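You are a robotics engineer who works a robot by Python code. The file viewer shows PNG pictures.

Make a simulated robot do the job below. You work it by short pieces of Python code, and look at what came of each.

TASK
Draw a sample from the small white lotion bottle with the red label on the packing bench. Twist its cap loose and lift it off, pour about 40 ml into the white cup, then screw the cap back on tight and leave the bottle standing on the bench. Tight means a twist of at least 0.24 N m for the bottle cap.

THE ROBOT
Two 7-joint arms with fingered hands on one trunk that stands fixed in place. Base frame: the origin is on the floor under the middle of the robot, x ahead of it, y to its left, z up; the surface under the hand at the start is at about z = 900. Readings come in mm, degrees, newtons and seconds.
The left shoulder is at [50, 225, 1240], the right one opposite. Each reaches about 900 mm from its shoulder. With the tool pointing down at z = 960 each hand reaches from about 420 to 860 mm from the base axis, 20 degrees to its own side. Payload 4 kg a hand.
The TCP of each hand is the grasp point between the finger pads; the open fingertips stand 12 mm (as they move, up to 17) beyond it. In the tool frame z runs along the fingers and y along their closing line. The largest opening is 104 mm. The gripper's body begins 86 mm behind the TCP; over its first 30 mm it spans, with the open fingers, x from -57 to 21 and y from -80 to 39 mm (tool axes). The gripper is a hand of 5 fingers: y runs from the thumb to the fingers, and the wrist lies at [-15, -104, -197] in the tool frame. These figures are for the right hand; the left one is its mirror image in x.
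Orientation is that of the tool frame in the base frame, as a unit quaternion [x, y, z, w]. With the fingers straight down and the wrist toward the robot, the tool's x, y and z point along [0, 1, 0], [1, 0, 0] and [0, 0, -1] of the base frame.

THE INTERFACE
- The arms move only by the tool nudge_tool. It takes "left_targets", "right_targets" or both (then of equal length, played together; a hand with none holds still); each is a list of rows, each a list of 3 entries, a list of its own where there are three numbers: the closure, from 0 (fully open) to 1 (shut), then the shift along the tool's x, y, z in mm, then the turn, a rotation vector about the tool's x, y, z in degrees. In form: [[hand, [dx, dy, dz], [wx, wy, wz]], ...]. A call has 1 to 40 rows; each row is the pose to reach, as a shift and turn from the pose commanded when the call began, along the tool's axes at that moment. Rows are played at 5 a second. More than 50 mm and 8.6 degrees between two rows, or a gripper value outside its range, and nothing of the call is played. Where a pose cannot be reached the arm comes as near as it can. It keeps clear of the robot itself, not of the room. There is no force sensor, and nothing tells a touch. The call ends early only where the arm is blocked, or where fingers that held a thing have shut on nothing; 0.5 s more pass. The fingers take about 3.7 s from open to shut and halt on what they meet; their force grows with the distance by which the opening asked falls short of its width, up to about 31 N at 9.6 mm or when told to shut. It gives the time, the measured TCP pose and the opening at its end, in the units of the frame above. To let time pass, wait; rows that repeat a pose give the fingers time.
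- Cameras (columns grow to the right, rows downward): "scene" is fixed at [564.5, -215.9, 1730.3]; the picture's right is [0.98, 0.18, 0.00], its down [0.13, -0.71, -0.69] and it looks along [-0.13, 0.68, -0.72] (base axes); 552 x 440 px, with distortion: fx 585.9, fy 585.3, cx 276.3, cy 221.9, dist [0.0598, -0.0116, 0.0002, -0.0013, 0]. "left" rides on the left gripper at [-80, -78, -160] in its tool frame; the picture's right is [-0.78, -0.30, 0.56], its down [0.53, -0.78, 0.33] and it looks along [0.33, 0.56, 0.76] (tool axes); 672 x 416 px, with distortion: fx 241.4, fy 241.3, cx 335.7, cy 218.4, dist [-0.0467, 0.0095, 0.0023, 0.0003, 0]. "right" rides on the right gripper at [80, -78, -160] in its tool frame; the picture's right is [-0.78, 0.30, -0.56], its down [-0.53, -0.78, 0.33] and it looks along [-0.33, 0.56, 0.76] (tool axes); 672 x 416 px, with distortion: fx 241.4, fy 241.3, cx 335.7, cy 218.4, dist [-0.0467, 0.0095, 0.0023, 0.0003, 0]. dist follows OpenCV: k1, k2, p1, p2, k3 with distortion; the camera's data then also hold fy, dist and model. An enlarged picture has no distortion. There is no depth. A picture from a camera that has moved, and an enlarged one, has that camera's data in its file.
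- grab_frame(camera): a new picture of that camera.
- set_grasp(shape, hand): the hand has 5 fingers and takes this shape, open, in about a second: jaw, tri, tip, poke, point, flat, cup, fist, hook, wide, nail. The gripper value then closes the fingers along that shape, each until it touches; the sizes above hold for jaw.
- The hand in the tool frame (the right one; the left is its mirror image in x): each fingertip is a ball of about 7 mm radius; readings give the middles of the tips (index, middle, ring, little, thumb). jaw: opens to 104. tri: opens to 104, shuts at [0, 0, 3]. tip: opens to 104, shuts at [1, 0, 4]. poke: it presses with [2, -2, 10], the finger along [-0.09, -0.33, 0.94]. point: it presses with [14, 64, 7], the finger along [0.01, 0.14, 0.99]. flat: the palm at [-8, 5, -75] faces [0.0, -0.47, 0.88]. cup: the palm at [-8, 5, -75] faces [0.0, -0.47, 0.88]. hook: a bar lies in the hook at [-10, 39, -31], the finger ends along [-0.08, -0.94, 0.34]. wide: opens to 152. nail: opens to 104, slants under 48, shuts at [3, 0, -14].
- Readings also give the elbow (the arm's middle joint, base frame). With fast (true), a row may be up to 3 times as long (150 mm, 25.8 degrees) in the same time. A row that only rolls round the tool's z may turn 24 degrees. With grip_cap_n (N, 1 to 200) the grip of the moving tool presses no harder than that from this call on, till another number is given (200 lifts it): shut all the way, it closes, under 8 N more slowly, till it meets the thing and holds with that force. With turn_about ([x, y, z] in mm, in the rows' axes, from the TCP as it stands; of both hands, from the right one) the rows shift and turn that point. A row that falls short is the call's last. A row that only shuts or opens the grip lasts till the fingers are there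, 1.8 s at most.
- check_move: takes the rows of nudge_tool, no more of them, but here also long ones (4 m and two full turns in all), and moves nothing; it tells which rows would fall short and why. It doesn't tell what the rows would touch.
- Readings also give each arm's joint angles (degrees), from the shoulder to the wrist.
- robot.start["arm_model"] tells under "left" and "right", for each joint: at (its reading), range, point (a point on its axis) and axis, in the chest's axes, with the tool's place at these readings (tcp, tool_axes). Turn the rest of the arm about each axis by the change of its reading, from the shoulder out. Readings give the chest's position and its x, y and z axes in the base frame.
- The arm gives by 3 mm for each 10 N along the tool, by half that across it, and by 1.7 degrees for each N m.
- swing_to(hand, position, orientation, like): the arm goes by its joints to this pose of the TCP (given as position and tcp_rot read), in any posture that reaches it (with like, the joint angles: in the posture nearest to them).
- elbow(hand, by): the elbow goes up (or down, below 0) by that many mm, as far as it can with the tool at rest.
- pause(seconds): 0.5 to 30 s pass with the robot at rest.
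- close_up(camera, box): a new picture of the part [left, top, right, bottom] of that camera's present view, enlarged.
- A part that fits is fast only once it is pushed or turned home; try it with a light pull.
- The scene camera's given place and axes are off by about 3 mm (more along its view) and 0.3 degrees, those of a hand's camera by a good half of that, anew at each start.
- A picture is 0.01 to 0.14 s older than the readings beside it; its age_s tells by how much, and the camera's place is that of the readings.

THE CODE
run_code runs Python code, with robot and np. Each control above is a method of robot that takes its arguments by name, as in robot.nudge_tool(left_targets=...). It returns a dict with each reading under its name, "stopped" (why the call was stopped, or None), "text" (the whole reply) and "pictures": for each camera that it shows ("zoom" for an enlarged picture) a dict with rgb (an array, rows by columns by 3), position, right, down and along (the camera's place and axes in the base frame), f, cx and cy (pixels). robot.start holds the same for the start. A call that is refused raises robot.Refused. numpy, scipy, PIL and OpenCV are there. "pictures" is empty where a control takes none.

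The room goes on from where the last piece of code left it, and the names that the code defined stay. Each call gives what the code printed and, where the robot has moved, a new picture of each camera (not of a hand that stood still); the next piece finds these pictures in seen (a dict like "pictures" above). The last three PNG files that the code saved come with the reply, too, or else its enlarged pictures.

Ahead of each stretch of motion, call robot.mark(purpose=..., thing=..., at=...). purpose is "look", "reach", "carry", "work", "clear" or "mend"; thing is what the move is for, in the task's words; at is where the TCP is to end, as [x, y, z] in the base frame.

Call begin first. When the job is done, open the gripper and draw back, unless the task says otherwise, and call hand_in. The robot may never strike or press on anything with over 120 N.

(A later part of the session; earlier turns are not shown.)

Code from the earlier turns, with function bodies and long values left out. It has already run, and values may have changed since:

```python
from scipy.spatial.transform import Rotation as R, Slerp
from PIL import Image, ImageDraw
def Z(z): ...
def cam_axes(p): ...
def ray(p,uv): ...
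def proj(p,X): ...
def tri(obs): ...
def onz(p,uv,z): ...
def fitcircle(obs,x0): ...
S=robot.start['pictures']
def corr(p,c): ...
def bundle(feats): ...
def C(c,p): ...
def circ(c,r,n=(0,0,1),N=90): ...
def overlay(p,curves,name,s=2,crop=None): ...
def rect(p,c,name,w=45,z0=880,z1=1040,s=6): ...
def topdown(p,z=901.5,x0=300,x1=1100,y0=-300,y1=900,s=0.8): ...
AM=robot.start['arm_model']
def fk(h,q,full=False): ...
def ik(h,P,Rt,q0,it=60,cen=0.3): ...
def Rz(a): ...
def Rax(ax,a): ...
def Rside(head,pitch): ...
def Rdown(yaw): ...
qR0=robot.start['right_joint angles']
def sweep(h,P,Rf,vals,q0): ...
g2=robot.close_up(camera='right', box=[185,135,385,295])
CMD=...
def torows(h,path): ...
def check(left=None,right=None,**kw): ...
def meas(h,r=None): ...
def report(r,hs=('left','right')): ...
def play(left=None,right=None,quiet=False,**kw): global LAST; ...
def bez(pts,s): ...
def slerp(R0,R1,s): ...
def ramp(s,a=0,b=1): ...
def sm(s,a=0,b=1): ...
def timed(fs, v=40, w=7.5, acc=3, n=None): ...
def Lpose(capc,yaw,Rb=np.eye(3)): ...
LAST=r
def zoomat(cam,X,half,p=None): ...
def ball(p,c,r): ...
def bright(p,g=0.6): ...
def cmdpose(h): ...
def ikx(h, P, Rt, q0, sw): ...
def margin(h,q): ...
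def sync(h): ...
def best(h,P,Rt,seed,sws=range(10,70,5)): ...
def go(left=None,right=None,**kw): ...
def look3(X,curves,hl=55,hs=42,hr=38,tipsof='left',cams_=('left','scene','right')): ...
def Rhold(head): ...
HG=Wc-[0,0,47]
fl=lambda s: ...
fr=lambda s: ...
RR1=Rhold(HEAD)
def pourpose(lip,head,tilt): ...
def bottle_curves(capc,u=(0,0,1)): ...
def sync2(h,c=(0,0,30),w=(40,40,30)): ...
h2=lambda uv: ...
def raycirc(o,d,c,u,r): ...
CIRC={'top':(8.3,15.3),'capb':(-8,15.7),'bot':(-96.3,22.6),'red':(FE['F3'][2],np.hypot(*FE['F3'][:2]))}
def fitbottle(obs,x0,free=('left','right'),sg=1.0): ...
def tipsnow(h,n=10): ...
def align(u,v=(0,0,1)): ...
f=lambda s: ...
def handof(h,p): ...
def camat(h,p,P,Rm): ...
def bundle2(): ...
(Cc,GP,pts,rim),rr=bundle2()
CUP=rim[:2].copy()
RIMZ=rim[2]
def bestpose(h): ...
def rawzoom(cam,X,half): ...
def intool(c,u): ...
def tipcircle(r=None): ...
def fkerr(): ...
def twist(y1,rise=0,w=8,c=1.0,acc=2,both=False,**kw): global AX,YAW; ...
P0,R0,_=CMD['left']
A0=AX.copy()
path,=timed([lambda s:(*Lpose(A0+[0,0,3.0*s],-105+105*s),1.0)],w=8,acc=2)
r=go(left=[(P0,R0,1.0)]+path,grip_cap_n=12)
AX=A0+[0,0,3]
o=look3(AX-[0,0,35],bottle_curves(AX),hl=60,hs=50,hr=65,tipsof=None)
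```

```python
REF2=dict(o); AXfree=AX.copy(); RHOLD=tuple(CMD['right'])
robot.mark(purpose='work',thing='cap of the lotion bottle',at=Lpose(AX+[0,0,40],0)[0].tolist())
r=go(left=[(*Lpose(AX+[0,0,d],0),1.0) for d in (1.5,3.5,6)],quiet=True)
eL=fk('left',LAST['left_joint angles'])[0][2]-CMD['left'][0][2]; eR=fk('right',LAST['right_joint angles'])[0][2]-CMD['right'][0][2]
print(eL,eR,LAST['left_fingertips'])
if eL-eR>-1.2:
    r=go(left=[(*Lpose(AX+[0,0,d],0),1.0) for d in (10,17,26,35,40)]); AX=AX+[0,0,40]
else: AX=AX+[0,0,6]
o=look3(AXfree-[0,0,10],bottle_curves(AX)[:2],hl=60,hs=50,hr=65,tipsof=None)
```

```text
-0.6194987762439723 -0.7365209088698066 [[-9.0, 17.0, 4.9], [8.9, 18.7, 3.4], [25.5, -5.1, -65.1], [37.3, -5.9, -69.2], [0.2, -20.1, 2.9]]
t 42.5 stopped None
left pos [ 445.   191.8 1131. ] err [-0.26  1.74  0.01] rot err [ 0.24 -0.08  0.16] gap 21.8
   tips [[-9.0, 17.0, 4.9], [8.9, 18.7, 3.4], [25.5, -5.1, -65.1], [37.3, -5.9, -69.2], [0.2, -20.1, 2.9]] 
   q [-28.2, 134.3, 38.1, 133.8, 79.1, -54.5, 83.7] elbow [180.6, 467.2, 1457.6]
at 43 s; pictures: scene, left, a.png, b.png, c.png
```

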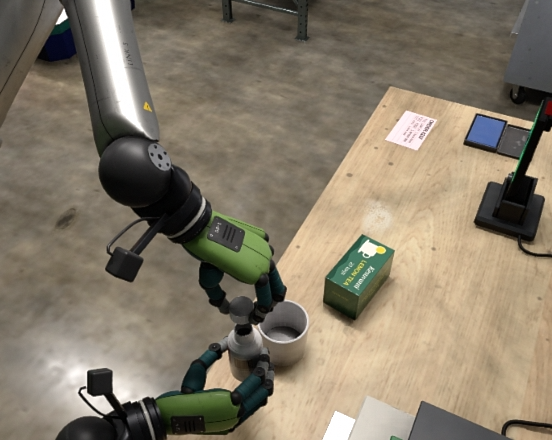

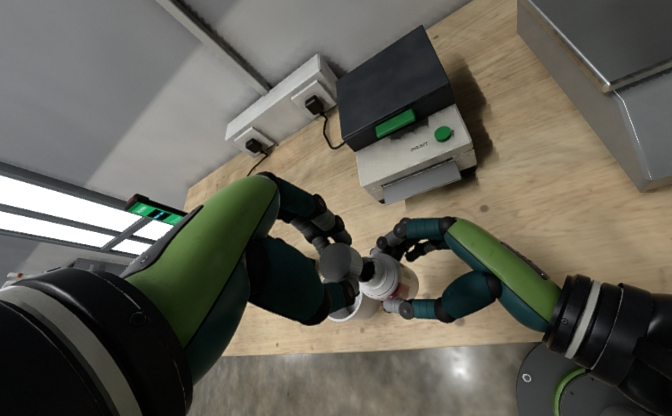

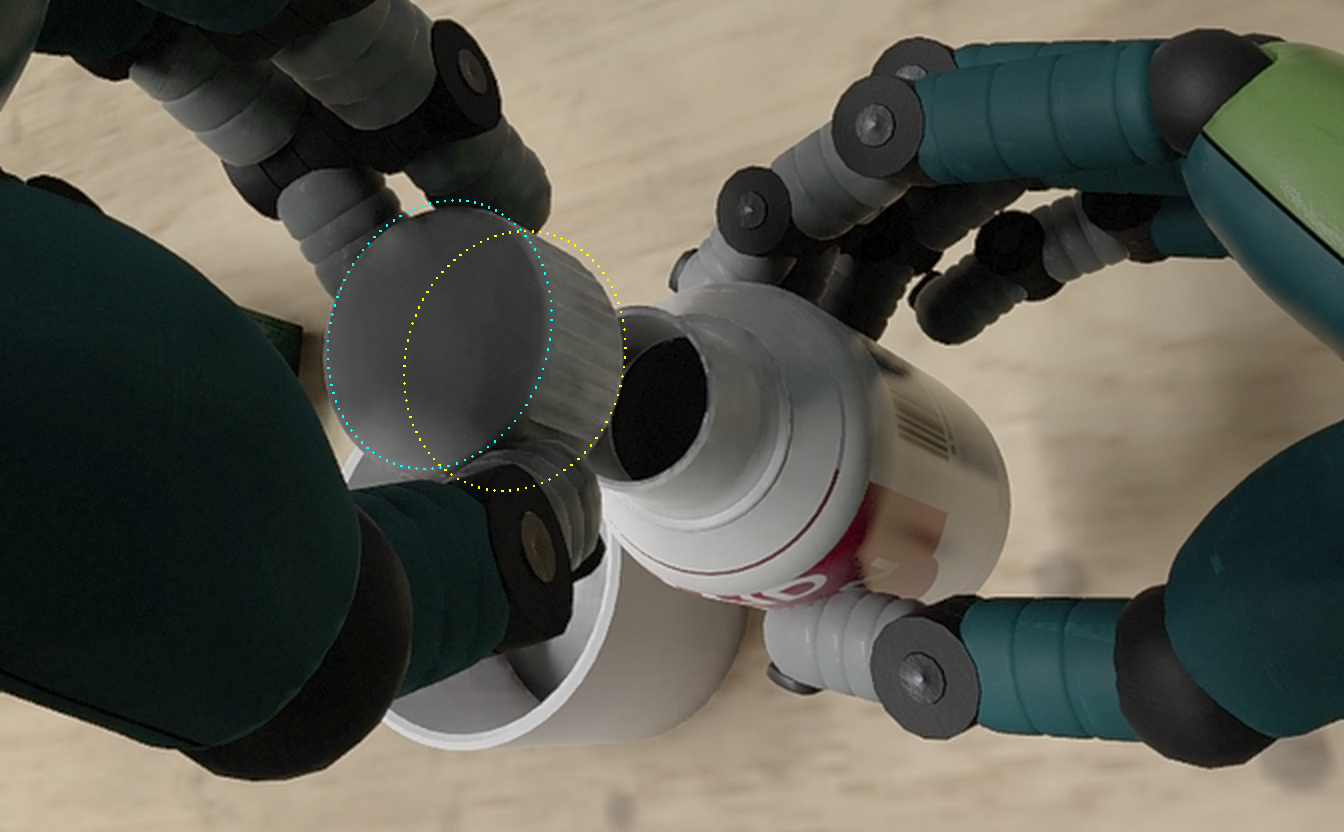

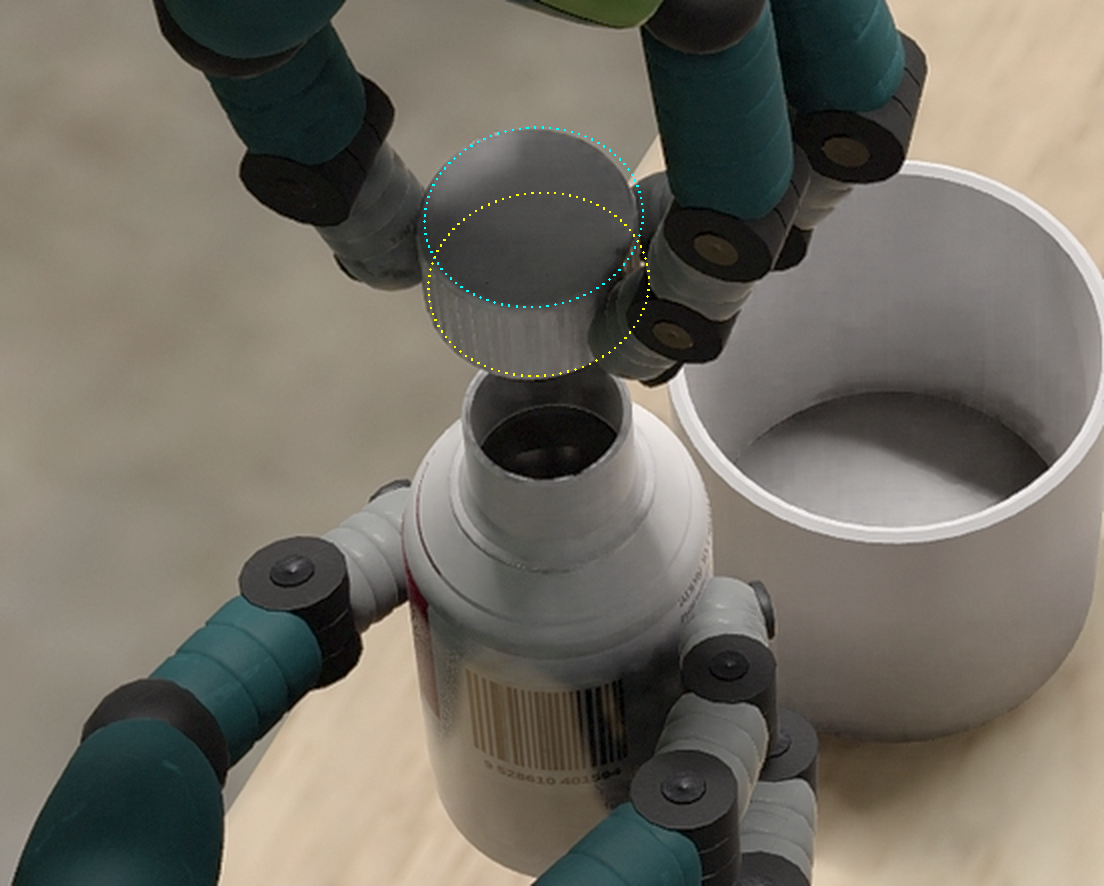

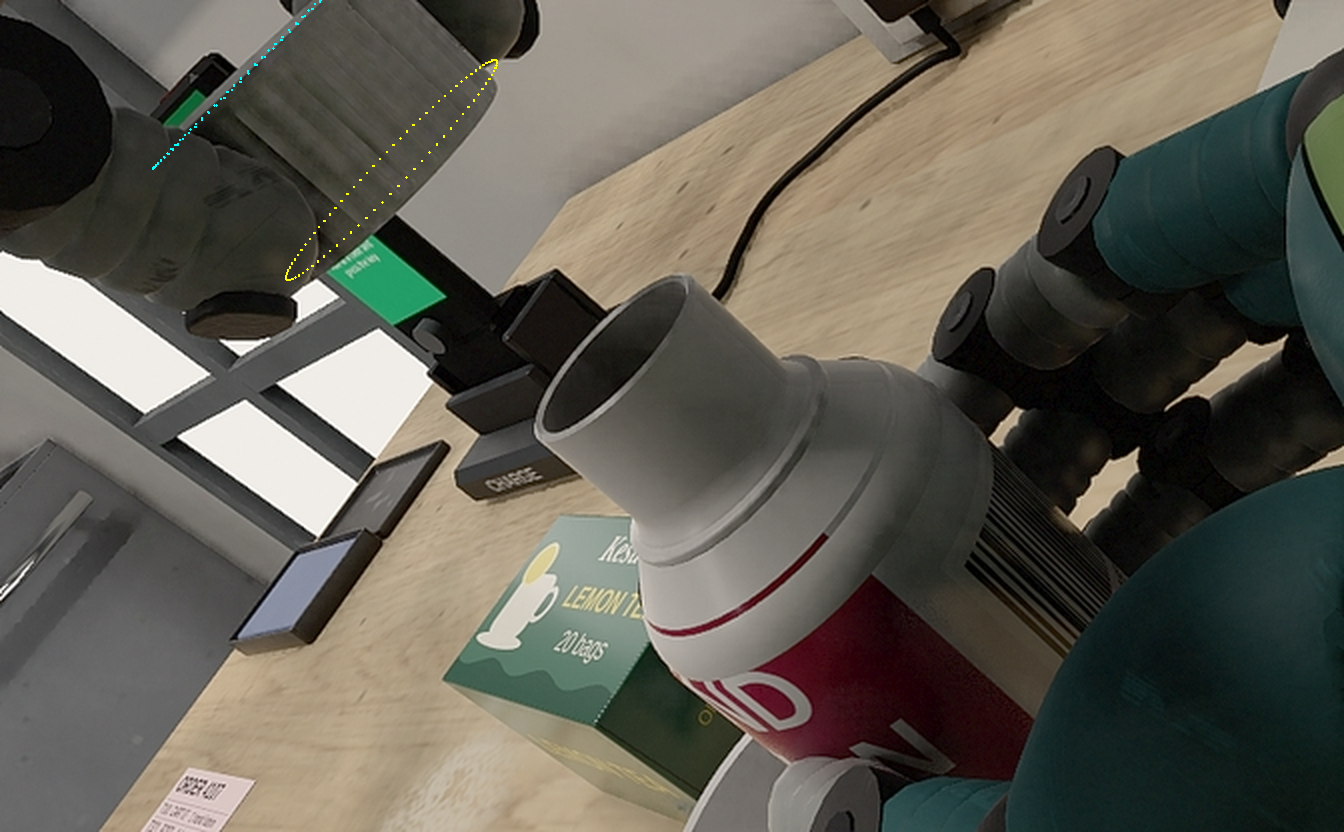

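```python
REF3=dict(o)
m={'scene':[(462,414),(631,408),(548,484)],'right':[(535,425),(680,275),(635,388),(598,325)],'left':[(640,307),(715,385),(625,490)]}
print(fitcircle([(C(c,o[c]),[h2(u) for u in m[c]]) for c in m],[445,190,1088,13]))
CIRC['mouth']=(5.0,12.6)
obs={'left':(o['left'],{'mouth':m['left'],'sil':[(880,348),(950,392)],'bot':[(1011,495),(985,577),(990,430)],'red':[(837,469),(790,547),(705,574)]}),
'scene':(o['scene'],{'mouth':m['scene'],'bot':[(500,868),(455,828)],'sil':[(408,590),(430,760),(713,560)],'red':[(435,575),(415,520)]}),
'right':(o['right'],{'mouth':m['right'],'sil':[(1010,462),(1110,560),(705,700),(770,754)],'red':[(826,537),(665,632),(750,603)]})}
cB,uB,sB=fitbottle(obs,[445,190,1083,0,0,-125],sg=.5); intool(cB,uB)
z=rawzoom('scene',cB+[0,0,0],36); Image.fromarray(bright(z,.45)['rgb']).resize((1104,886),Image.LANCZOS).save('a.png')
```

```text
(array([ 445.48,  190.56, 1088.29,   12.85]), array([-0.2, -0.6,  0.3, -0. , -0.7,  1.5,  1.4, -0.1, -0.5, -1. ]))
cap middle [ 445.28  189.25 1083.91] tilt xy [1.04 0.02] spin -125.0 u [ 0.   -0.02  1.  ] cam shifts [ 0.95 -0.46 -0.02 -0.01  0.37 -1.11] 
res [ 0.4 -0.2  0.  -0.4 -0.7 -0.  -0.5  0.2 -0.4  0.2  0.1  0.5  0.2 -0.1
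 -0.  -0.5  0.1 -0.4  0.2 -0.  -0.  -0.1  0.8  0.8  0.5  0.1 -0.4 -0.1
 -0.   0.2  0.4  0.2  0.3  0.2  0.5  0.2  0.1 -0.1  0. ]
in right tool [45.7   2.73 -7.03] [ 0.98  0.08 -0.18]
in left tool [-1.75  0.46 47.05] [-0.02 -0.   -1.  ]
at 43 s; pictures: a.png
```

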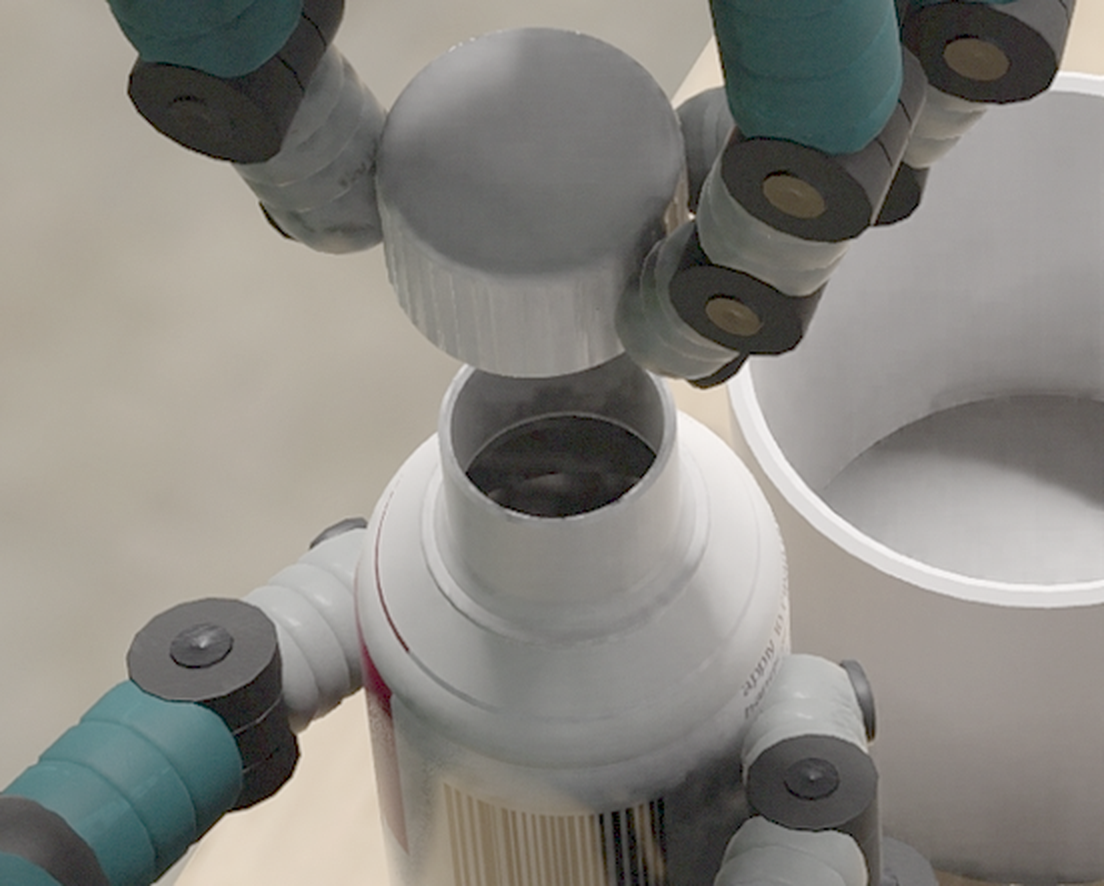

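```python
def Vkeep(th,prof=((2,22),(74,22),(78,19.5),(86,11.7),(103.3,11.7))):
    hs=np.arange(prof[0][0],prof[-1][0],.1)+.05; rr=np.interp(hs,*np.array(prof).T); t=np.radians(th)
    x0=prof[-1][1]-(prof[-1][0]-hs)/np.tan(t); a=np.clip(x0/rr,-1,1)
    return (rr**2*(np.arccos(a)-a*np.sqrt(1-a*a))).sum()*.1/1000
print({t:round(Vkeep(t),1) for t in (20,30,40,50,55,60,64,68,70,72,74,76,78,80,82,84,86,88,90)})
Pr,Rr,_=CMD['right']
Pb,Rb_=bestpose('right')
MT=Rb_.T@(cB+uB*5-Pb)             # mouth middle in the right tool frame
Rup=align(Rr@Rb_.T@uB)@Rr         # right hand orientation with the bottle upright
PH=115; dP=np.array([np.cos(np.radians(PH)),np.sin(np.radians(PH)),0])
def Rpour(psi,th): return Rz(psi)@Rax(Rz(75)@[0,1,0],th)@Rup
def mouth_at(th,back=14):
    t=np.radians(th); s=(40-back+10.3*np.cos(t))/np.sin(t); lip=np.array([*CUP,RIMZ+s*np.cos(t)+10.3*np.sin(t)+9])-back*dP
    return lip+12.7*(-np.cos(t)*dP+np.array([0,0,np.sin(t)]))
def ppose(th): Rt=Rpour(PH-75,th); return mouth_at(th)-Rt@MT,Rt,1.0
M0=Pr+Rr@MT; M1=mouth_at(50)
def fr(s):
    s=ramp(s,.25,1); Rt=Rpour((PH-75)*sm(s),50*s**1.3)@Rup.T@slerp(Rr,Rup,ramp(s,0,.3))
    M=bez([M0,M0+[25,50,0],mouth_at(32),M1],s); return M-Rt@MT,Rt,1.0
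PL0,RL0,_=CMD['left']; PLw=np.array([475,450,1140.])
fl=lambda s:(bez([PL0,PL0+[0,60,15],PLw],sm(s,0,.7)*.5+.5*ramp(s,0,.7)),RL0,1.0)
pl_,pr_=timed([fl,fr],v=32,w=5.5)
def cupclear(P,Rt):
    u=Rt@Rup.T@[0,0,1.]; M=P+Rt@MT
    pts=np.vstack([circ(M-u*s,r_,u,36) for s,r_ in [(0,13),(8,13),(15,15),(22,20)]+[(s,23) for s in range(28,104,5)]])
    dr=np.maximum(np.hypot(*(pts[:,:2]-CUP).T)-40,0); dz=np.maximum(pts[:,2]-RIMZ,0)
    return round(np.hypot(dr,dz).min(),1),round(np.degrees(np.arccos(u[2]))),round(np.hypot(*(M[:2]-CUP))),round(pts[:,2].min())
print(len(pl_),[cupclear(*p[:2]) for p in pr_],[cupclear(*ppose(t)[:2]) for t in (60,70,80,90)])
print(check(left=pl_+[pl_[-1]]*4,right=pr_+[ppose(t) for t in (60,70,80,92)])['text'])
```

```text
{20: np.float64(126.7), 30: np.float64(125.7), 40: np.float64(124.2), 50: np.float64(119.7), 55: np.float64(116.0), 60: np.float64(111.0), 64: np.float64(105.5), 68: np.float64(97.9), 70: np.float64(93.0), 72: np.float64(87.0), 74: np.float64(80.0), 76: np.float64(72.6), 78: np.float64(65.0), 80: np.float64(57.2), 82: np.float64(49.5), 84: np.float64(41.9), 86: np.float64(34.6), 88: np.float64(27.5), 90: np.float64(20.9)}
18 [(np.float64(44.9), 1, 106, 986), (np.float64(44.9), 1, 106, 986), (np.float64(44.9), 1, 106, 986), (np.float64(36.4), 1, 94, 985), (np.float64(28.4), 4, 81, 982), (np.float64(22.5), 8, 70, 977), (np.float64(18.4), 12, 60, 972), (np.float64(15.5), 15, 52, 968), (np.float64(13.2), 18, 46, 963), (np.float64(11.5), 22, 40, 958), (np.float64(10.4), 26, 35, 954), (np.float64(9.4), 29, 31, 950), (np.float64(8.6), 33, 28, 946), (np.float64(7.9), 38, 26, 943), (np.float64(7.4), 42, 24, 941), (np.float64(7.1), 46, 23, 940), (np.float64(7.2), 49, 22, 940), (np.float64(7.0), 50, 22, 940)] [(np.float64(8.2), 60, 20, 945), (np.float64(8.6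), 70, 18, 954), (np.float64(9.1), 80, 16, 966), (np.float64(9.2), 90, 14, 978)]
every row is in reach
left fingertips at the last pose, as now bent (base frame): [[492.0, 442.0, 1135.0], [493.0, 460.0, 1137.0], [470.0, 476.0, 1205.0], [469.0, 488.0, 1210.0], [455.0, 451.0, 1137.0]]
right fingertips at the last pose, as now bent (base frame): [[529.0, 248.0, 998.0], [536.0, 234.0, 1002.0], [542.0, 220.0, 1009.0], [547.0, 209.0, 1024.0], [484.0, 218.0, 1001.0]]
at 43 s; pictures: scene
```

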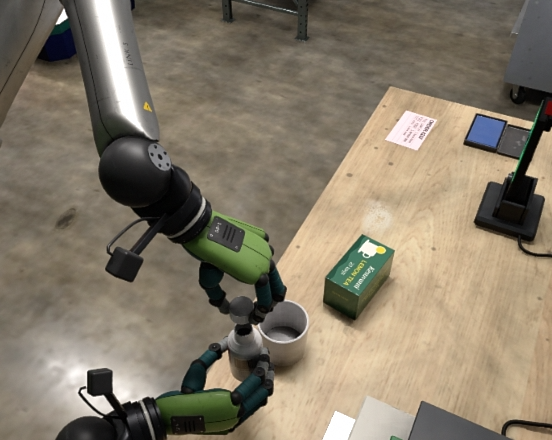

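```python
sc=C('scene',seen['scene']); rz=C('right',camat('right',Z(g2),*GP['R0']))
PC={k:tri([(sc,a),(rz,b)]) for k,a,b in (('front top',(365.5,397),(172,93)),('label',(335.5,412),(118,160)),('lid',(421,401),(300,48)))}
print(PC)
hand=np.array([[x,y,z] for x in (-58,-20,22) for y,z in ((35,8),(52,-20),(50,-45),(42,-80),(10,-110),(-25,-150),(-80,-105),(-45,0),(-65,-50))])
def dprinter(P,Rt):
    X=hand@Rt.T+P; o_=[]
    ex=Rz(-16)[:,0]; ey=Rz(-16)[:,1]
    for k in PC:
        d=X-PC[k][0]; o_.append(np.linalg.norm(np.c_[np.maximum(-d@ex,0),np.maximum(d@ey,0),np.maximum(d[:,2],0)],axis=1).min())
    return int(min(o_))
print([dprinter(*p[:2]) for p in pr_+[ppose(t) for t in (60,70,80,90)]])
```

```text
{'front top': (array([614.31, 179.45, 986.3 ]), array([1.64, 1.64])), 'label': (array([576.96, 166.43, 951.94]), array([0.57, 0.57])), 'lid': (array([ 680.37,  162.3 , 1030.97]), array([0.57, 0.57]))}
[84, 84, 84, 81, 77, 72, 66, 60, 55, 50, 47, 46, 45, 40, 37, 36, 36, 36, 38, 41, 48, 52]
at 43 s; pictures: none, as the robot has not moved
```

```python
pl_,pr_=timed([fl,fr],v=28,w=4.8)
robot.mark(purpose='carry',thing='lotion bottle',at=pr_[-1][0].tolist())
r=go(left=pl_,right=pr_); TH=50
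FLOOR=RIMZ-66.3
def pourlook():
    P,Rt=bestpose('right'); u=Rt@Rup.T@[0,0,1.]; M=P+Rt@MT
    cv=[circ([*CUP,RIMZ],37),circ([*CUP,FLOOR],34.7),circ([*CUP,FLOOR+9.4],37),circ(M,12.7,u),circ(M-101.3*u,22.6,u)]
    return look3([*CUP,965],cv,hl=62,hs=50,hr=75,tipsof=None)
o=pourlook()
```

```text
!!! t: 44.5
left_position: [456.7, 319.9, 1141.2]
left_tcp_rot: [0.707, 0.707, 0.002, -0.001]
left_finger_gap: 23.2
left_shape: tri
left_fingertips: [[-9.2, 16.0, 4.2], [8.9, 18.7, 3.4], [25.5, -5.1, -65.1], [37.3, -5.9, -69.2], [0.7, -20.9, 2.3]]
left_joint angles: [-15.2, 111.0, 25.0, 127.4, 82.2, -59.5, 53.2]
left_elbow: [102.9, 548.9, 1362.2]
right_position: [458.8, 213.8, 1029.4]
right_tcp_rot: [0.599, 0.541, 0.467, -0.361]
right_finger_gap: 34.3
right_shape: jaw
right_fingertips: [[4.8, 26.0, 3.8], [-11.5, 25.4, 4.7], [-26.7, 23.7, -0.2], [-42.3, 21.7, -12.1], [0.9, -28.0, 3.6]]
right_joint angles: [20.5, 1.7, -54.2, 111.3, -8.3, -46.5, 100.8]
right_elbow: [182.2, -218.7, 914.0]
left joints allow a turn about the tool's z of: [210.0, -130.0]
right joints allow a turn about the tool's z of: [20.0, -320.0]
chest position: [-0.2, -0.3, 1239.5]
chest axes: [[1.0, -0.0001, 0.0005], [0.0001, 1.0, -0.0003], [-0.0005, 0.0003, 1.0]]
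stopped in row 8 (right hand): the arm was blocked; the commanded pose is now the measured one
t 44.5 stopped stopped in row 8 (right hand): the arm was blocked; the commanded pose is now the measured one
left pos [ 456.7  319.9 1141.2] err [ -18.3 -130.1    1.2] rot err [ 0.24 -0.08  0.  ] gap 23.2
   tips [[-9.2, 16.0, 4.2], [8.9, 18.7, 3.4], [25.5, -5.1, -65.1], [37.3, -5.9, -69.2], [0.7, -20.9, 2.3]] 
   q [-15.2, 111.0, 25.0, 127.4, 82.2, -59.5, 53.2] elbow [102.9, 548.9, 1362.2]
right pos [ 458.8  213.8 1029.4] err [-49.04 -19.63  37.69] rot err [ 43.26   6.05 -33.47] gap 34.3
   tips [[4.8, 26.0, 3.8], [-11.5, 25.4, 4.7], [-26.7, 23.7, -0.2], [-42.3, 21.7, -12.1], [0.9, -28.0, 3.6]] 
   q [20.5, 1.7, -54.2, 111.3, -8.3, -46.5, 100.8] elbow [182.2, -218.7, 914.0]
at 44 s; pictures: scene, right, left, a.png, b.png, c.png
```

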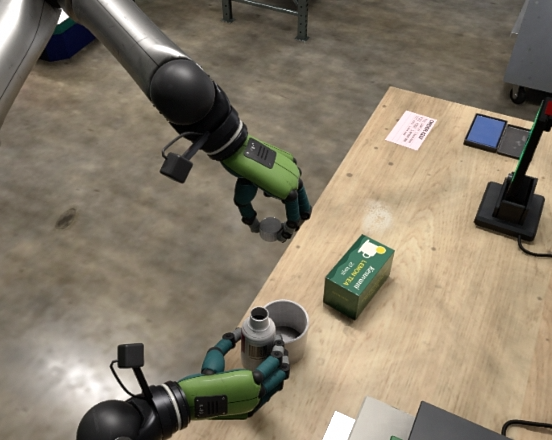

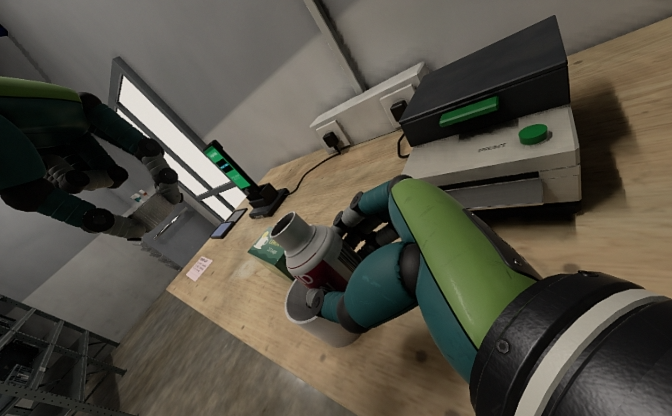

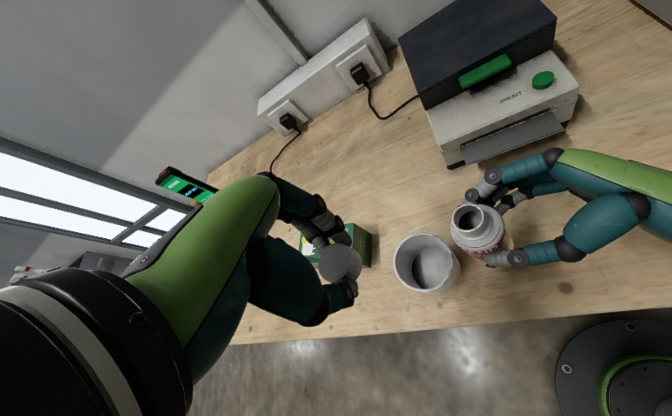

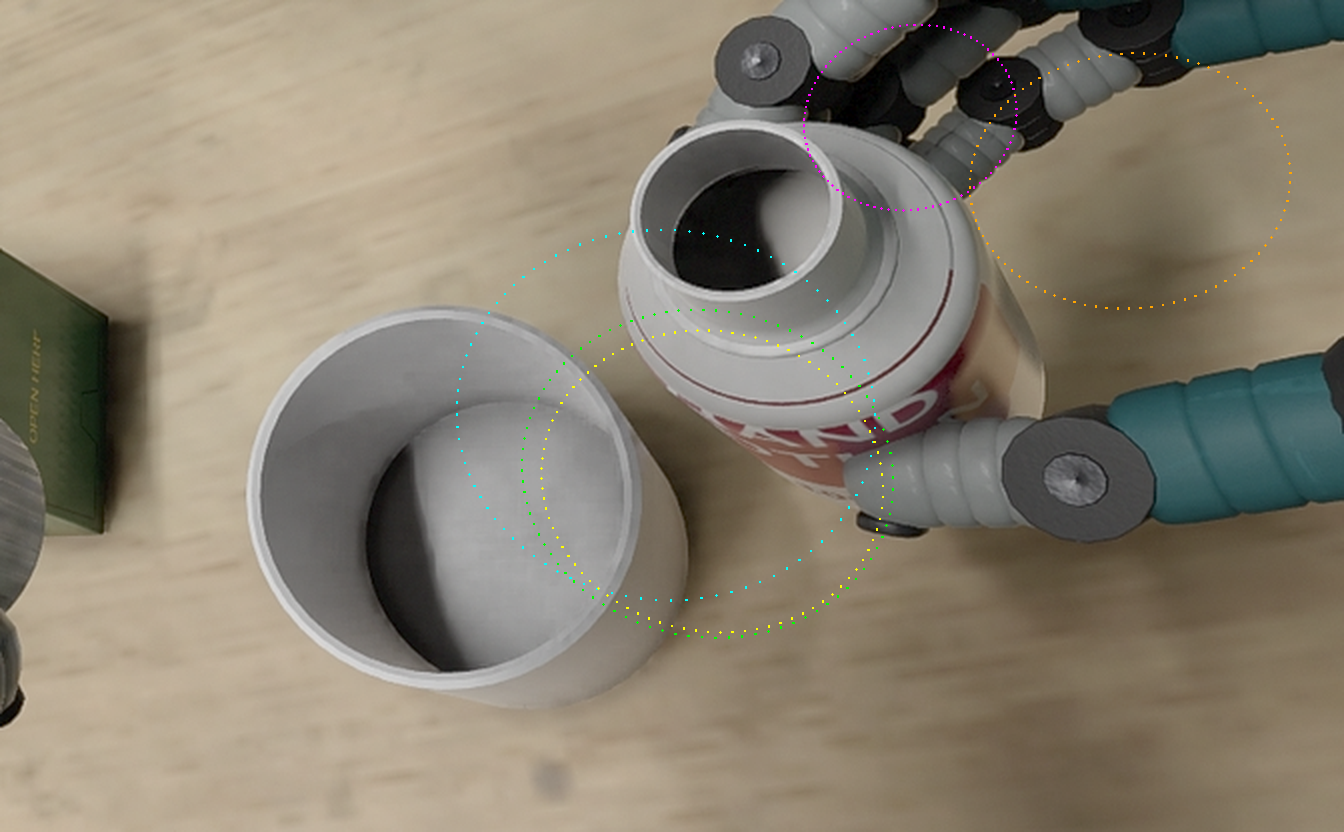

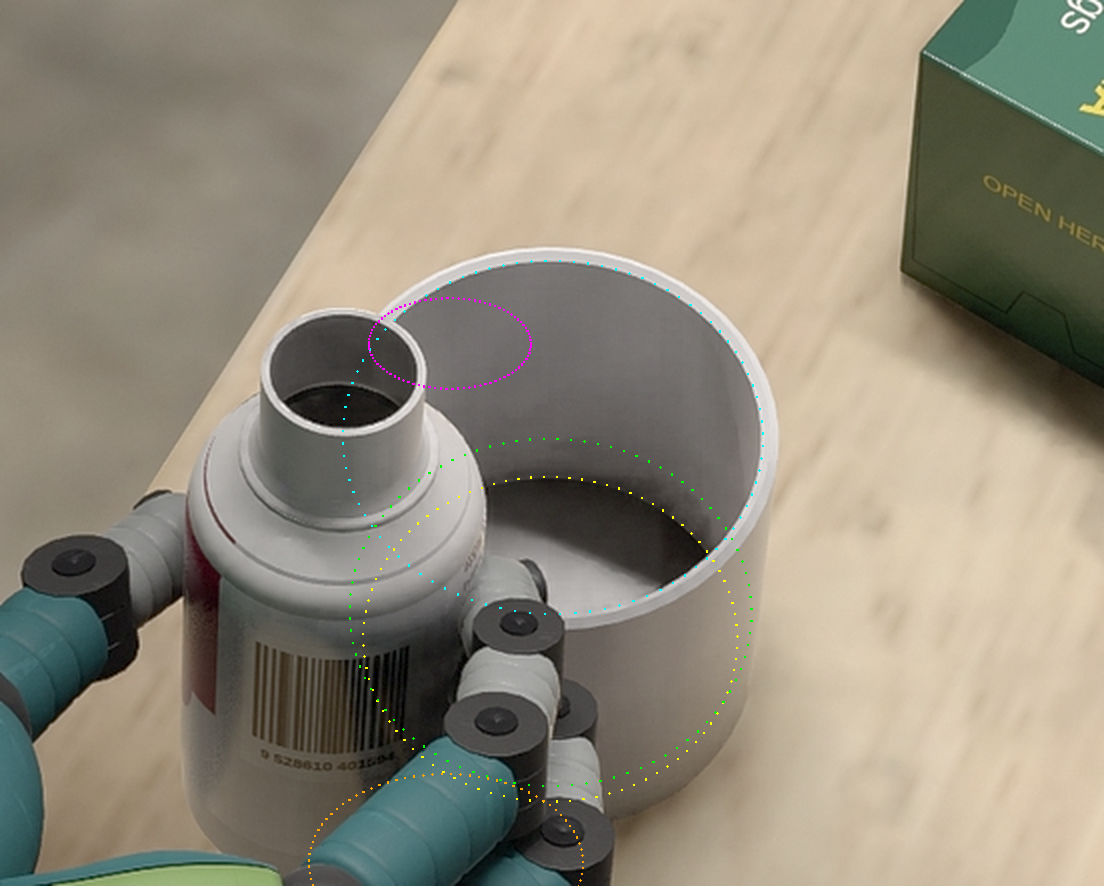

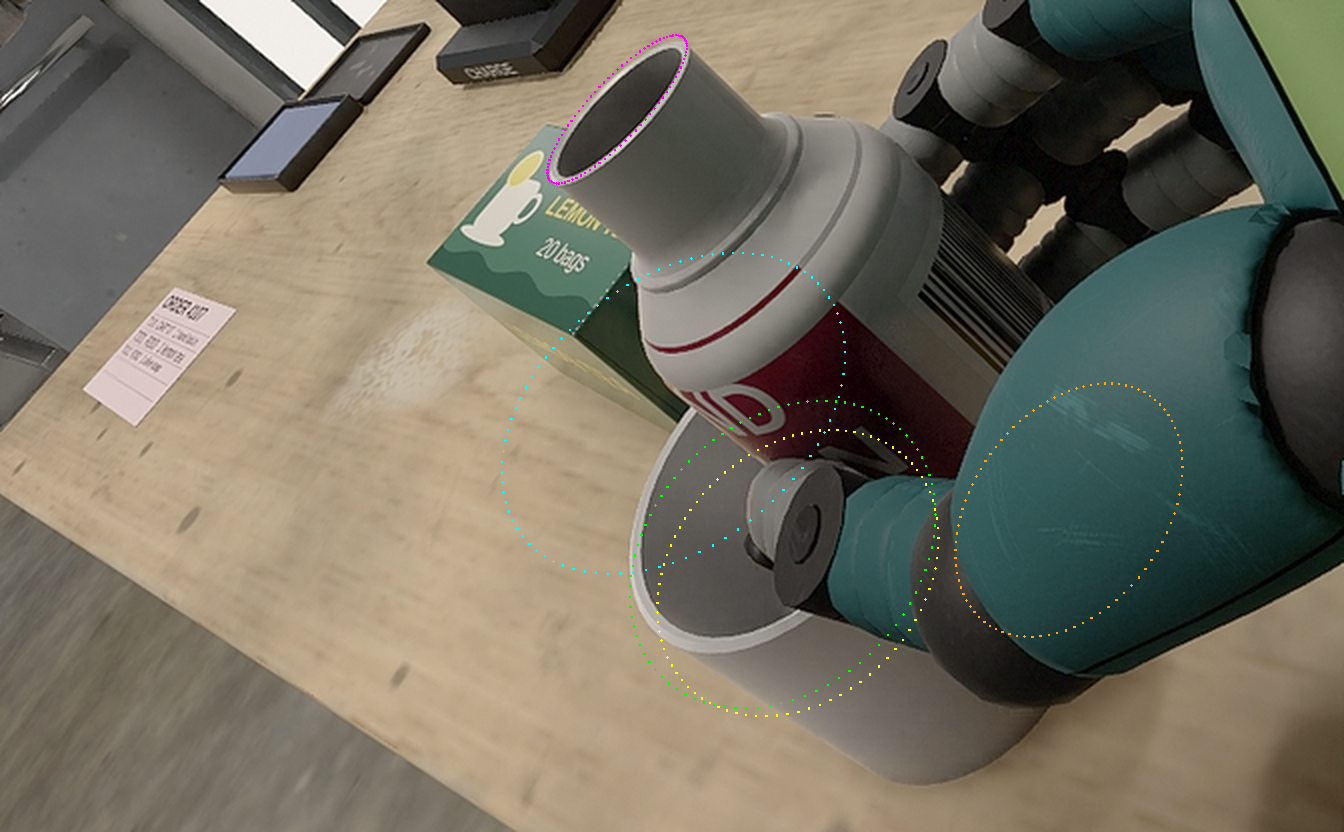

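```python
for h in ('left','right'):
    a=meas(h); b=fk(h,LAST[h+'_joint angles'])
    CMD[h]=[(a[0]+b[0])/2,R.from_matrix([a[1],b[1]]).mean().as_matrix(),1.0]
print([round(float(np.linalg.norm(p[0]-CMD['right'][0])),1) for p in pr_[:11]],[round(float(np.linalg.norm(p[0]-CMD['left'][0])),1) for p in pl_[:11]])
pl=C('left',camat('left',seen['left'],*bestpose('left')))
E=np.array([onz(pl,uv,900) for uv in ((260,343),(450,328),(660,308))]); print(E)
pr0=C('right',camat('right',S['right'],*GP['R0'])); E2=np.array([onz(pr0,uv,900) for uv in ((1,190),(25,300),(49,412))]); print(E2)
EE=np.vstack([E,E2]); k=np.polyfit(EE[:,1],EE[:,0],1); print(k)
def dbench(X):
    X=np.atleast_2d(X); dh=(np.polyval(k,X[:,1])-X[:,0])/np.hypot(1,k[0]); return np.hypot(np.maximum(dh,0),np.maximum(X[:,2]-900,0))
def armclear(q,h='right'):
    pts=fk(h,q,True)[2]; s=np.linspace(0,1,11)[:,None]
    return dbench(pts[3]+(pts[5]-pts[3])*s).round(),pts[3].round()
print(armclear(LAST['right_joint angles']),fk('right',LAST['right_joint angles'],True)[2])
def swivel(h,q):
    sgn=1 if h=='left' else -1; pts=fk(h,q,True)[2]; s=pts[1]; d=pts[5]-s; d/=np.linalg.norm(d)
    o_=np.cross([0,0,1],d)*sgn; o_/=np.linalg.norm(o_); u=np.cross(d,o_)*sgn; e=pts[3]-s; return np.degrees(np.arctan2(e@u,e@o_))
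sw0=swivel('right',LAST['right_joint angles']); print(sw0,swivel('right',[10.4,1.2,-50.9,115.2,-18.5,-39.4,105.2]))
q=LAST['right_joint angles']
for i,p in enumerate(pr_[4:]+[ppose(t) for t in (60,70,80,90)]):
    q,e=ikx('right',p[0],p[1],q,sw0); a=armclear(q); print(i+5,a[0].min(),a[1],q.round())
```

```text
[29.3, 29.3, 29.3, 22.6, 12.3, 4.5, 5.4, 12.1, 18.7, 24.9, 31.0] [124.6, 111.1, 90.8, 63.6, 36.4, 9.2, 18.0, 44.8, 69.4, 91.5, 110.7]
[[507.43 695.51 900.  ]
 [398.06 310.58 900.  ]
 [340.51 107.46 900.  ]]
[[393.89 292.76 900.  ]
 [355.42 151.99 900.  ]
 [320.08  26.69 900.  ]]
[  0.28 311.69]
(array([ 66.,  65.,  69.,  76.,  86.,  97., 110., 124., 138., 153., 168.]), array([ 184., -219.,  916.])) [[  50.   -155.   1240.  ]
 [  50.   -225.   1240.  ]
 [  86.73 -228.14 1141.71]
 [ 183.63 -219.13  915.91]
 [ 235.46 -132.95  953.69]
 [ 323.31   38.95 1068.19]
 [ 363.29   75.13 1057.31]]
-70.76919644315795 -79.9532966138884
5 71.0 [ 174. -228.  912.] [ 19.   3. -56. 113. -16. -45. 109.]
6 66.0 [ 182. -221.  915.] [ 20.   2. -54. 112. -10. -46. 102.]
7 61.0 [ 191. -215.  919.] [ 22.   1. -53. 110.  -3. -48.  95.]
8 56.0 [ 200. -209.  923.] [ 23.  -0. -51. 109.   4. -49.  87.]
9 52.0 [ 209. -204.  928.] [ 25.  -1. -49. 107.  11. -51.  79.]
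10 49.0 [ 219. -199.  934.] [ 27.  -2. -48. 104.  17. -53.  72.]
11 49.0 [ 228. -194.  940.] [ 28.  -3. -46. 102.  22. -55.  66.]
12 51.0 [ 238. -188.  946.] [ 30.  -4. -45. 100.  26. -57.  60.]
13 55.0 [ 247. -182.  953.] [ 32.  -5. -44.  97.  30. -60.  54.]
14 61.0 [ 256. -175.  961.] [ 34.  -6. -43.  94.  32. -62.  49.]
15 68.0 [ 264. -168.  968.] [ 36.  -7. -43.  92.  33. -65.  44.]
16 76.0 [ 271. -160.  976.] [ 37.  -8. -42.  90.  34. -68.  40.]
17 83.0 [ 277. -153.  983.] [ 39. -10. -42.  88.  33. -70.  37.]
18 87.0 [ 280. -147.  987.] [ 40. -11. -42.  87.  31. -72.  35.]
19 90.0 [ 281. -143.  990.] [ 40. -11. -42.  87.  30. -74.  34.]
20 91.0 [ 282. -141.  991.] [ 40. -12. -42.  86.  29. -75.  34.]
21 101.0 [ 285. -123. 1001.] [ 42. -15. -44.  86.  21. -81.  32.]
22 112.0 [ 286. -101. 1012.] [ 44. -18. -45.  84.  13. -87.  29.]
23 124.0 [ 284.  -79. 1024.] [ 45. -22. -47.  81.   4. -92.  26.]
24 136.0 [ 278.  -55. 1035.] [ 46. -27. -49.  77.  -4. -95.  22.]
at 44 s; pictures: none, as the robot has not moved
```

```python
def track(h,q,poses,wt=None,cen=0,sub=2,q_nom=None,kn=0):
    rg=np.array(AM[h]['range']); q=np.array(q,float); out=[]; mid=rg.mean(1); hw=(rg[:,1]-rg[:,0])/2
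    Wi=np.diag(1/np.array(wt if wt is not None else np.ones(7),float))
    Pp,Rp=fk(h,q)
    for ps in poses:
        for j in range(1,sub+1):
            P=Pp+(ps[0]-Pp)*j/sub; Rt=slerp(Rp,ps[1],j/sub)
            for it in range(4):
                p,r_,pts,axs=fk(h,q,True)
                e=np.r_[(P-p)/300,R.from_matrix(Rt@r_.T).as_rotvec()]
                J=np.r_[np.cross(axs,p-pts).T/300,axs.T]
                Jp=Wi@J.T@np.linalg.inv(J@Wi@J.T+1e-5*np.eye(6)); dq=Jp@e
                if it==0 and kn: dq+=(np.eye(7)-Jp@J)@np.radians((mid if q_nom is None else q_nom)-q)*kn
                q=np.clip(q+np.degrees(dq),rg[:,0],rg[:,1])
        Pp,Rp=np.array(ps[0]),ps[1]; out.append(q.copy())
    return out
def seg(h,qa,qb,n=8):
    a=fk(h,qa);b=fk(h,qb); return [(a[0]+(b[0]-a[0])*s,slerp(a[1],b[1],s)) for s in np.linspace(0,1,n+1)[1:]]
hist=[[0.5,5.3,-45.3,120.7,-15.8,-28.9,108.1],[4.4,-1.6,-48.3,112.6,-22.0,-29.1,111.9],[4.6,-0.8,-48.0,113.1,-21.2,-29.2,111.8],[10.1,1.3,-51.0,115.0,-19.8,-38.5,105.1],[10.4,1.2,-50.9,115.2,-18.5,-39.4,105.2],LAST['right_joint angles']]
for a,b in zip(hist[:-1],hist[1:]): print(track('right',a,seg('right',a,b))[-1]-b,round(swivel('right',a),1),round(swivel('right',b),1))
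# the first long move of the right arm
P0_,R0_=fk('right',qR0); P1_=HG-RR1[:,2]*55
ps=[(bez([P0_,[480,-40,1120],P1_-RR1[:,2]*110,P1_],s),slerp(R0_,RR1,ramp(s,0,.9))) for s in np.linspace(0,1,24)[1:]]
qs_=track('right',qR0,ps); print(qs_[-1],[int(armclear(q)[0].min()) for q in qs_])
a=[-28.2,134.3,38.1,133.8,79.1,-54.5,83.7]; b=LAST['left_joint angles']; print(track('left',a,seg('left',a,b))[-1]-b)
```

```text
[-1.59 -1.46  1.5   0.    2.5   0.81 -4.43] -85.0 -87.4
[ 0.06  0.06 -0.06 -0.   -0.09 -0.03  0.17] -87.4 -86.6
[ 0.31  0.25 -0.29 -0.   -0.25 -0.14  0.63] -86.6 -80.1
[ 0.04  0.03 -0.04 -0.   -0.03 -0.02  0.08] -80.1 -80.0
[-0.22 -0.16  0.21  0.    0.09  0.04 -0.39] -80.0 -70.8
[  0.66   5.41 -45.26 120.56 -15.45 -28.61 107.94] [312, 296, 280, 264, 249, 233, 217, 201, 185, 167, 150, 131, 111, 91, 72, 62, 69, 86, 98, 106, 110, 110, 110]
[ 0.13  0.1  -0.18  0.    0.04  0.11  0.02]
at 44 s; pictures: none, as the robot has not moved
```

```python
qn=np.array(LAST['right_joint angles']); Pn,Rn=CMD['right'][:2]
def nullsweep(h,q,P,Rt,dz_target,step=3):
    out=[np.array(q,float)]; rg=np.array(AM[h]['range'])
    for i in range(80):
        q=out[-1]; p,r_,pts,axs=fk(h,q,True); J=np.r_[np.cross(axs,p-pts).T/300,axs.T]
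        n=np.linalg.svd(J)[2][-1]
        if swivel(h,q+n)<swivel(h,q): n=-n
        q2=track(h,q+n*step,[(P,Rt)],sub=1)[0]
        if margin(h,q2)<5: break
        out.append(q2)
        if fk(h,q2,True)[2][3][2]>=dz_target: break
    return out
def topour(Pd,Rd,psi0):
    Md=Pd+Rd@MT
    def f(s):
        Rt=Rpour(psi0+(PH-75-psi0)*s,50*s**1.0)
        M=bez([Md,Md+[20,60,35],mouth_at(30)+[-10,-20,25],mouth_at(50)],s); return M-Rt@MT,Rt,1.0
    return f
res_=[]
for x in (370,410):
  for y in (-20,20,60):
    for z in (1060,1130):
      for psi in (0,20,40):
        Pd=np.array([x,y,z],float); Rd=Rpour(psi,0)
        a=track('right',qn,[(Pn+(Pd-Pn)*s,slerp(Rn,Rd,s)) for s in np.linspace(0,1,7)[1:]],sub=1)
        b=nullsweep('right',a[-1],Pd,Rd,1120,step=6)
        f=topour(Pd,Rd,psi); c=track('right',b[-1],[f(s) for s in np.linspace(0,1,13)[1:]]+[ppose(t) for t in (65,80,90)],sub=1)
        cl=[int(min(armclear(q)[0].min() for q in qq)) for qq in (a,b,c)]
        print(x,y,z,psi,cl,armclear(b[-1])[1],int(min(margin('right',q) for q in a+c)),b[-1].round())
```

```text
370 -20 1060 0 [71, 145, 80] [  36. -436.  960.] 0 [ -6.  39. -34. 144.  -4. -34. 111.]
370 -20 1060 20 [54, 156, 195] [ 163. -531. 1112.] 0 [ 40.  64. -74. 137. -31. -14. 167.]
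370 -20 1060 40 [46, 173, 195] [ 264. -502. 1255.] 9 [  98.   55. -133.  125.   62.   27.   87.]
370 -20 1130 0 [68, 119, 76] [  83. -432.  959.] 0 [  3.  38. -31. 144.   6. -49. 109.]
370 -20 1130 20 [47, 159, 161] [ 139. -510. 1057.] 0 [ 22.  57. -39. 143.  40. -24. 100.]
370 -20 1130 40 [43, 243, 252] [ 197. -531. 1151.] 0 [ 57.  64. -72. 130. 139. -15.  11.]
370 20 1060 0 [72, 138, 58] [  52. -392.  932.] 0 [ -2.  31. -41. 144.  -9. -39. 108.]
370 20 1060 20 [55, 116, 195] [ 208. -506. 1103.] 0 [ 49.  57. -84. 137. -29. -22. 164.]
370 20 1060 40 [44, 173, 195] [ 269. -496. 1197.] 9 [  81.   54. -113.  125.   62.   15.   85.]
370 20 1130 0 [69, 100, 52] [ 107. -374.  928.] 0 [  8.  27. -39. 144.   0. -56. 106.]
370 20 1130 20 [47, 112, 121] [ 165. -465. 1011.] 1 [ 23.  45. -42. 143.  33. -33. 100.]
370 20 1130 40 [44, 243, 252] [ 242. -511. 1175.] 0 [ 71.  58. -88. 130. 150.  -5.   3.]
370 60 1060 0 [73, 134, 46] [  63. -347.  912.] 3 [ -0.  23. -46. 141. -13. -43. 106.]
370 60 1060 20 [54, 85, 195] [ 256. -474. 1105.] 0 [ 57.  49. -93. 135. -30. -30. 167.]
370 60 1060 40 [42, 173, 195] [ 273. -476. 1138.] 9 [ 66.  49. -95. 124.  65.   4.  78.]
370 60 1130 0 [70, 97, 42] [ 122. -319.  910.] 0 [ 10.  18. -46. 144.  -6. -60. 103.]
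370 60 1130 20 [44, 79, 92] [ 186. -415.  979.] 2 [ 25.  35. -45. 141.  28. -41. 100.]
370 60 1130 40 [43, 214, 222] [ 263. -479. 1126.] 10 [ 61.  50. -77. 129.  77. -10.  72.]
410 -20 1060 0 [67, 122, 86] [  72. -431.  957.] 3 [  1.  38. -34. 140.   2. -34. 110.]
410 -20 1060 20 [48, 158, 195] [ 183. -523. 1111.] 0 [ 44.  61. -74. 131. -26. -10. 165.]
410 -20 1060 40 [43, 173, 195] [ 278. -491. 1255.] 6 [  97.   52. -130.  117.   56.   28.   97.]
410 -20 1130 0 [64, 91, 79] [ 121. -423.  960.] 0 [ 11.  36. -31. 144.  12. -48. 108.]
410 -20 1130 20 [43, 165, 245] [ 186. -526. 1123.] 6 [ 46.  62. -63. 136.  22. -15. 126.]
410 -20 1130 40 [41, 194, 244] [ 210. -513. 1121.] 6 [ 51.  58. -62. 122. 131. -22.  18.]
410 20 1060 0 [68, 88, 195] [ 246. -474. 1090.] 0 [ 53.  49. -91. 138. -32. -53. 166.]
410 20 1060 20 [48, 119, 195] [ 223. -499. 1106.] 0 [ 51.  55. -82. 130. -25. -17. 164.]
410 20 1060 40 [44, 173, 195] [ 307. -463. 1256.] 0 [  96.   45. -129.  117.   70.   27.   85.]
410 20 1130 0 [65, 73, 56] [ 140. -372.  935.] 0 [ 14.  27. -37. 144.   6. -54. 105.]
410 20 1130 20 [43, 123, 252] [ 231. -503. 1127.] 0 [ 57.  56. -75. 136.   5. -22. 143.]
410 20 1130 40 [42, 165, 252] [ 244. -494. 1126.] 8 [ 58.  53. -70. 122. 123. -16.  28.]
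410 60 1060 0 [69, 67, 195] [ 284. -433. 1083.] 0 [ 57.  40. -95. 136. -30. -60. 166.]
410 60 1060 20 [46, 88, 195] [ 260. -469. 1101.] 0 [ 56.  47. -87. 129. -24. -24. 164.]
410 60 1060 40 [44, 173, 195] [ 310. -456. 1197.] 8 [  82.   44. -111.  117.   68.   15.   84.]
410 60 1130 0 [67, 69, 45] [ 152. -322.  919.] 1 [ 15.  18. -42. 142.  -0. -57. 104.]
410 60 1130 20 [42, 93, 252] [ 270. -472. 1123.] 0 [ 61.  48. -80. 134.  -0. -28. 148.]
410 60 1130 40 [42, 243, 252] [ 283. -472. 1153.] 0 [ 69.  48. -84. 121. 118.  -7.  35.]
at 44 s; pictures: none, as the robot has not moved
```

```python
def legA(Pd,psi,c1,c2,late=.5):
    Rd=Rpour(psi,0)
    return lambda s:(bez([Pn,c1,c2,Pd],s),Rz(psi*sm(s,late,1))@slerp(Rn,Rup,ramp(s,0,.25)),1.0)
for Pd,psi,late in (([390,20,1060],20,.5),([390,0,1060],20,.55),([390,0,1090],15,.5),([390,10,1090],20,.6),([400,0,1100],15,.5),([400,-10,1100],20,.55)):
    Pd=np.array(Pd,float)
    fa=legA(Pd,psi,[425,160,1035],[390,50,1035],late); pa,=timed([fa],v=28,w=5)
    a=track('right',qn,pa,sub=1); b=nullsweep('right',a[-1],Pd,pa[-1][1],1110,step=4)
    f=topour(Pd,pa[-1][1],psi); c=track('right',b[-1],[f(s) for s in np.linspace(0,1,13)[1:]]+[ppose(t) for t in (65,80,90)],sub=1)
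    print(Pd,psi,[[int(armclear(q)[0].min()) for q in qq] for qq in (a,b[::3],c)],[int(min(margin('right',q) for q in qq)) for qq in (a,b,c)],armclear(a[-1])[1],armclear(b[-1])[1],b[-1].round(),c[-2].round(),armclear(c[-2])[1])
```

```text
[ 390.   20. 1060.] 20 [[71, 81, 94, 103, 106, 109, 100, 89, 87, 99, 115, 124], [124, 134, 145, 156, 167, 173, 173, 173], [195, 212, 226, 236, 244, 250, 253, 255, 255, 255, 253, 252, 301, 414, 468]] [10, 6, 0] [ 157. -478. 1022.] [ 217. -503. 1106.] [ 51.  56. -83. 133. -28. -20. 165.] [ 146.  -23. -147.   86.   46.    7.  157.] [ 243.  -78. 1493.]
[ 390.    0. 1060.] 20 [[71, 80, 93, 103, 105, 108, 110, 100, 92, 97, 115, 134, 143], [143, 151, 160, 169, 173, 173, 173, 173], [195, 212, 226, 236, 244, 250, 253, 255, 255, 255, 253, 252, 302, 413, 467]] [9, 5, 0] [ 149. -496. 1041.] [ 196. -516. 1111.] [ 47.  59. -80. 134. -29. -16. 167.] [ 146.  -23. -147.   86.   45.    7.  158.] [ 243.  -78. 1493.]
[ 390.    0. 1090.] 15 [[71, 80, 93, 103, 106, 108, 104, 94, 91, 105, 118, 124], [124], [132, 140, 148, 154, 162, 171, 180, 191, 201, 211, 220, 229, 265, 296, 301]] [4, 4, 5] [ 139. -482. 1018.] [ 139. -482. 1018.] [ 19.  49. -44. 139.  20. -26. 109.] [ 83.  -7. -90.  81.  50. -72.  63.] [ 393. -163. 1199.]
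[ 390.   10. 1090.] 20 [[71, 80, 93, 103, 106, 109, 111, 99, 88, 93, 111, 130, 138], [138, 151, 164, 177, 189, 201, 203], [224, 240, 251, 259, 263, 265, 265, 263, 260, 257, 254, 252, 294, 422, 473]] [7, 7, 0] [ 163. -488. 1037.] [ 207. -512. 1113.] [ 50.  58. -77. 137. -12. -19. 153.] [ 147.  -23. -147.   86.   57.    9.  148.] [ 236.  -78. 1498.]
[ 400.    0. 1100.] 15 [[71, 81, 93, 103, 105, 107, 102, 90, 89, 106, 119, 125], [125, 139, 155, 170, 185, 199, 213], [234, 249, 259, 266, 269, 270, 268, 265, 261, 258, 254, 252, 278, 327, 333]] [5, 5, 0] [ 151. -481. 1022.] [ 202. -515. 1114.] [ 49.  59. -75. 139. -12. -25. 154.] [ 131.  -23. -144.   82.  105.  -19.   80.] [ 301.  -77. 1436.]
[ 400.  -10. 1100.] 20 [[71, 81, 93, 103, 105, 107, 106, 93, 86, 104, 135, 155, 163], [163, 176, 188, 199, 209], [234, 249, 259, 266, 269, 270, 268, 265, 261, 258, 254, 252, 278, 296, 314]] [7, 8, 0] [ 163. -506. 1063.] [ 187. -521. 1112.] [ 45.  61. -68. 136.   2. -15. 140.] [ 122.  -22. -133.   81.   89.  -31.   82.] [ 327.  -78. 1396.]
at 44 s; pictures: none, as the robot has not moved
```

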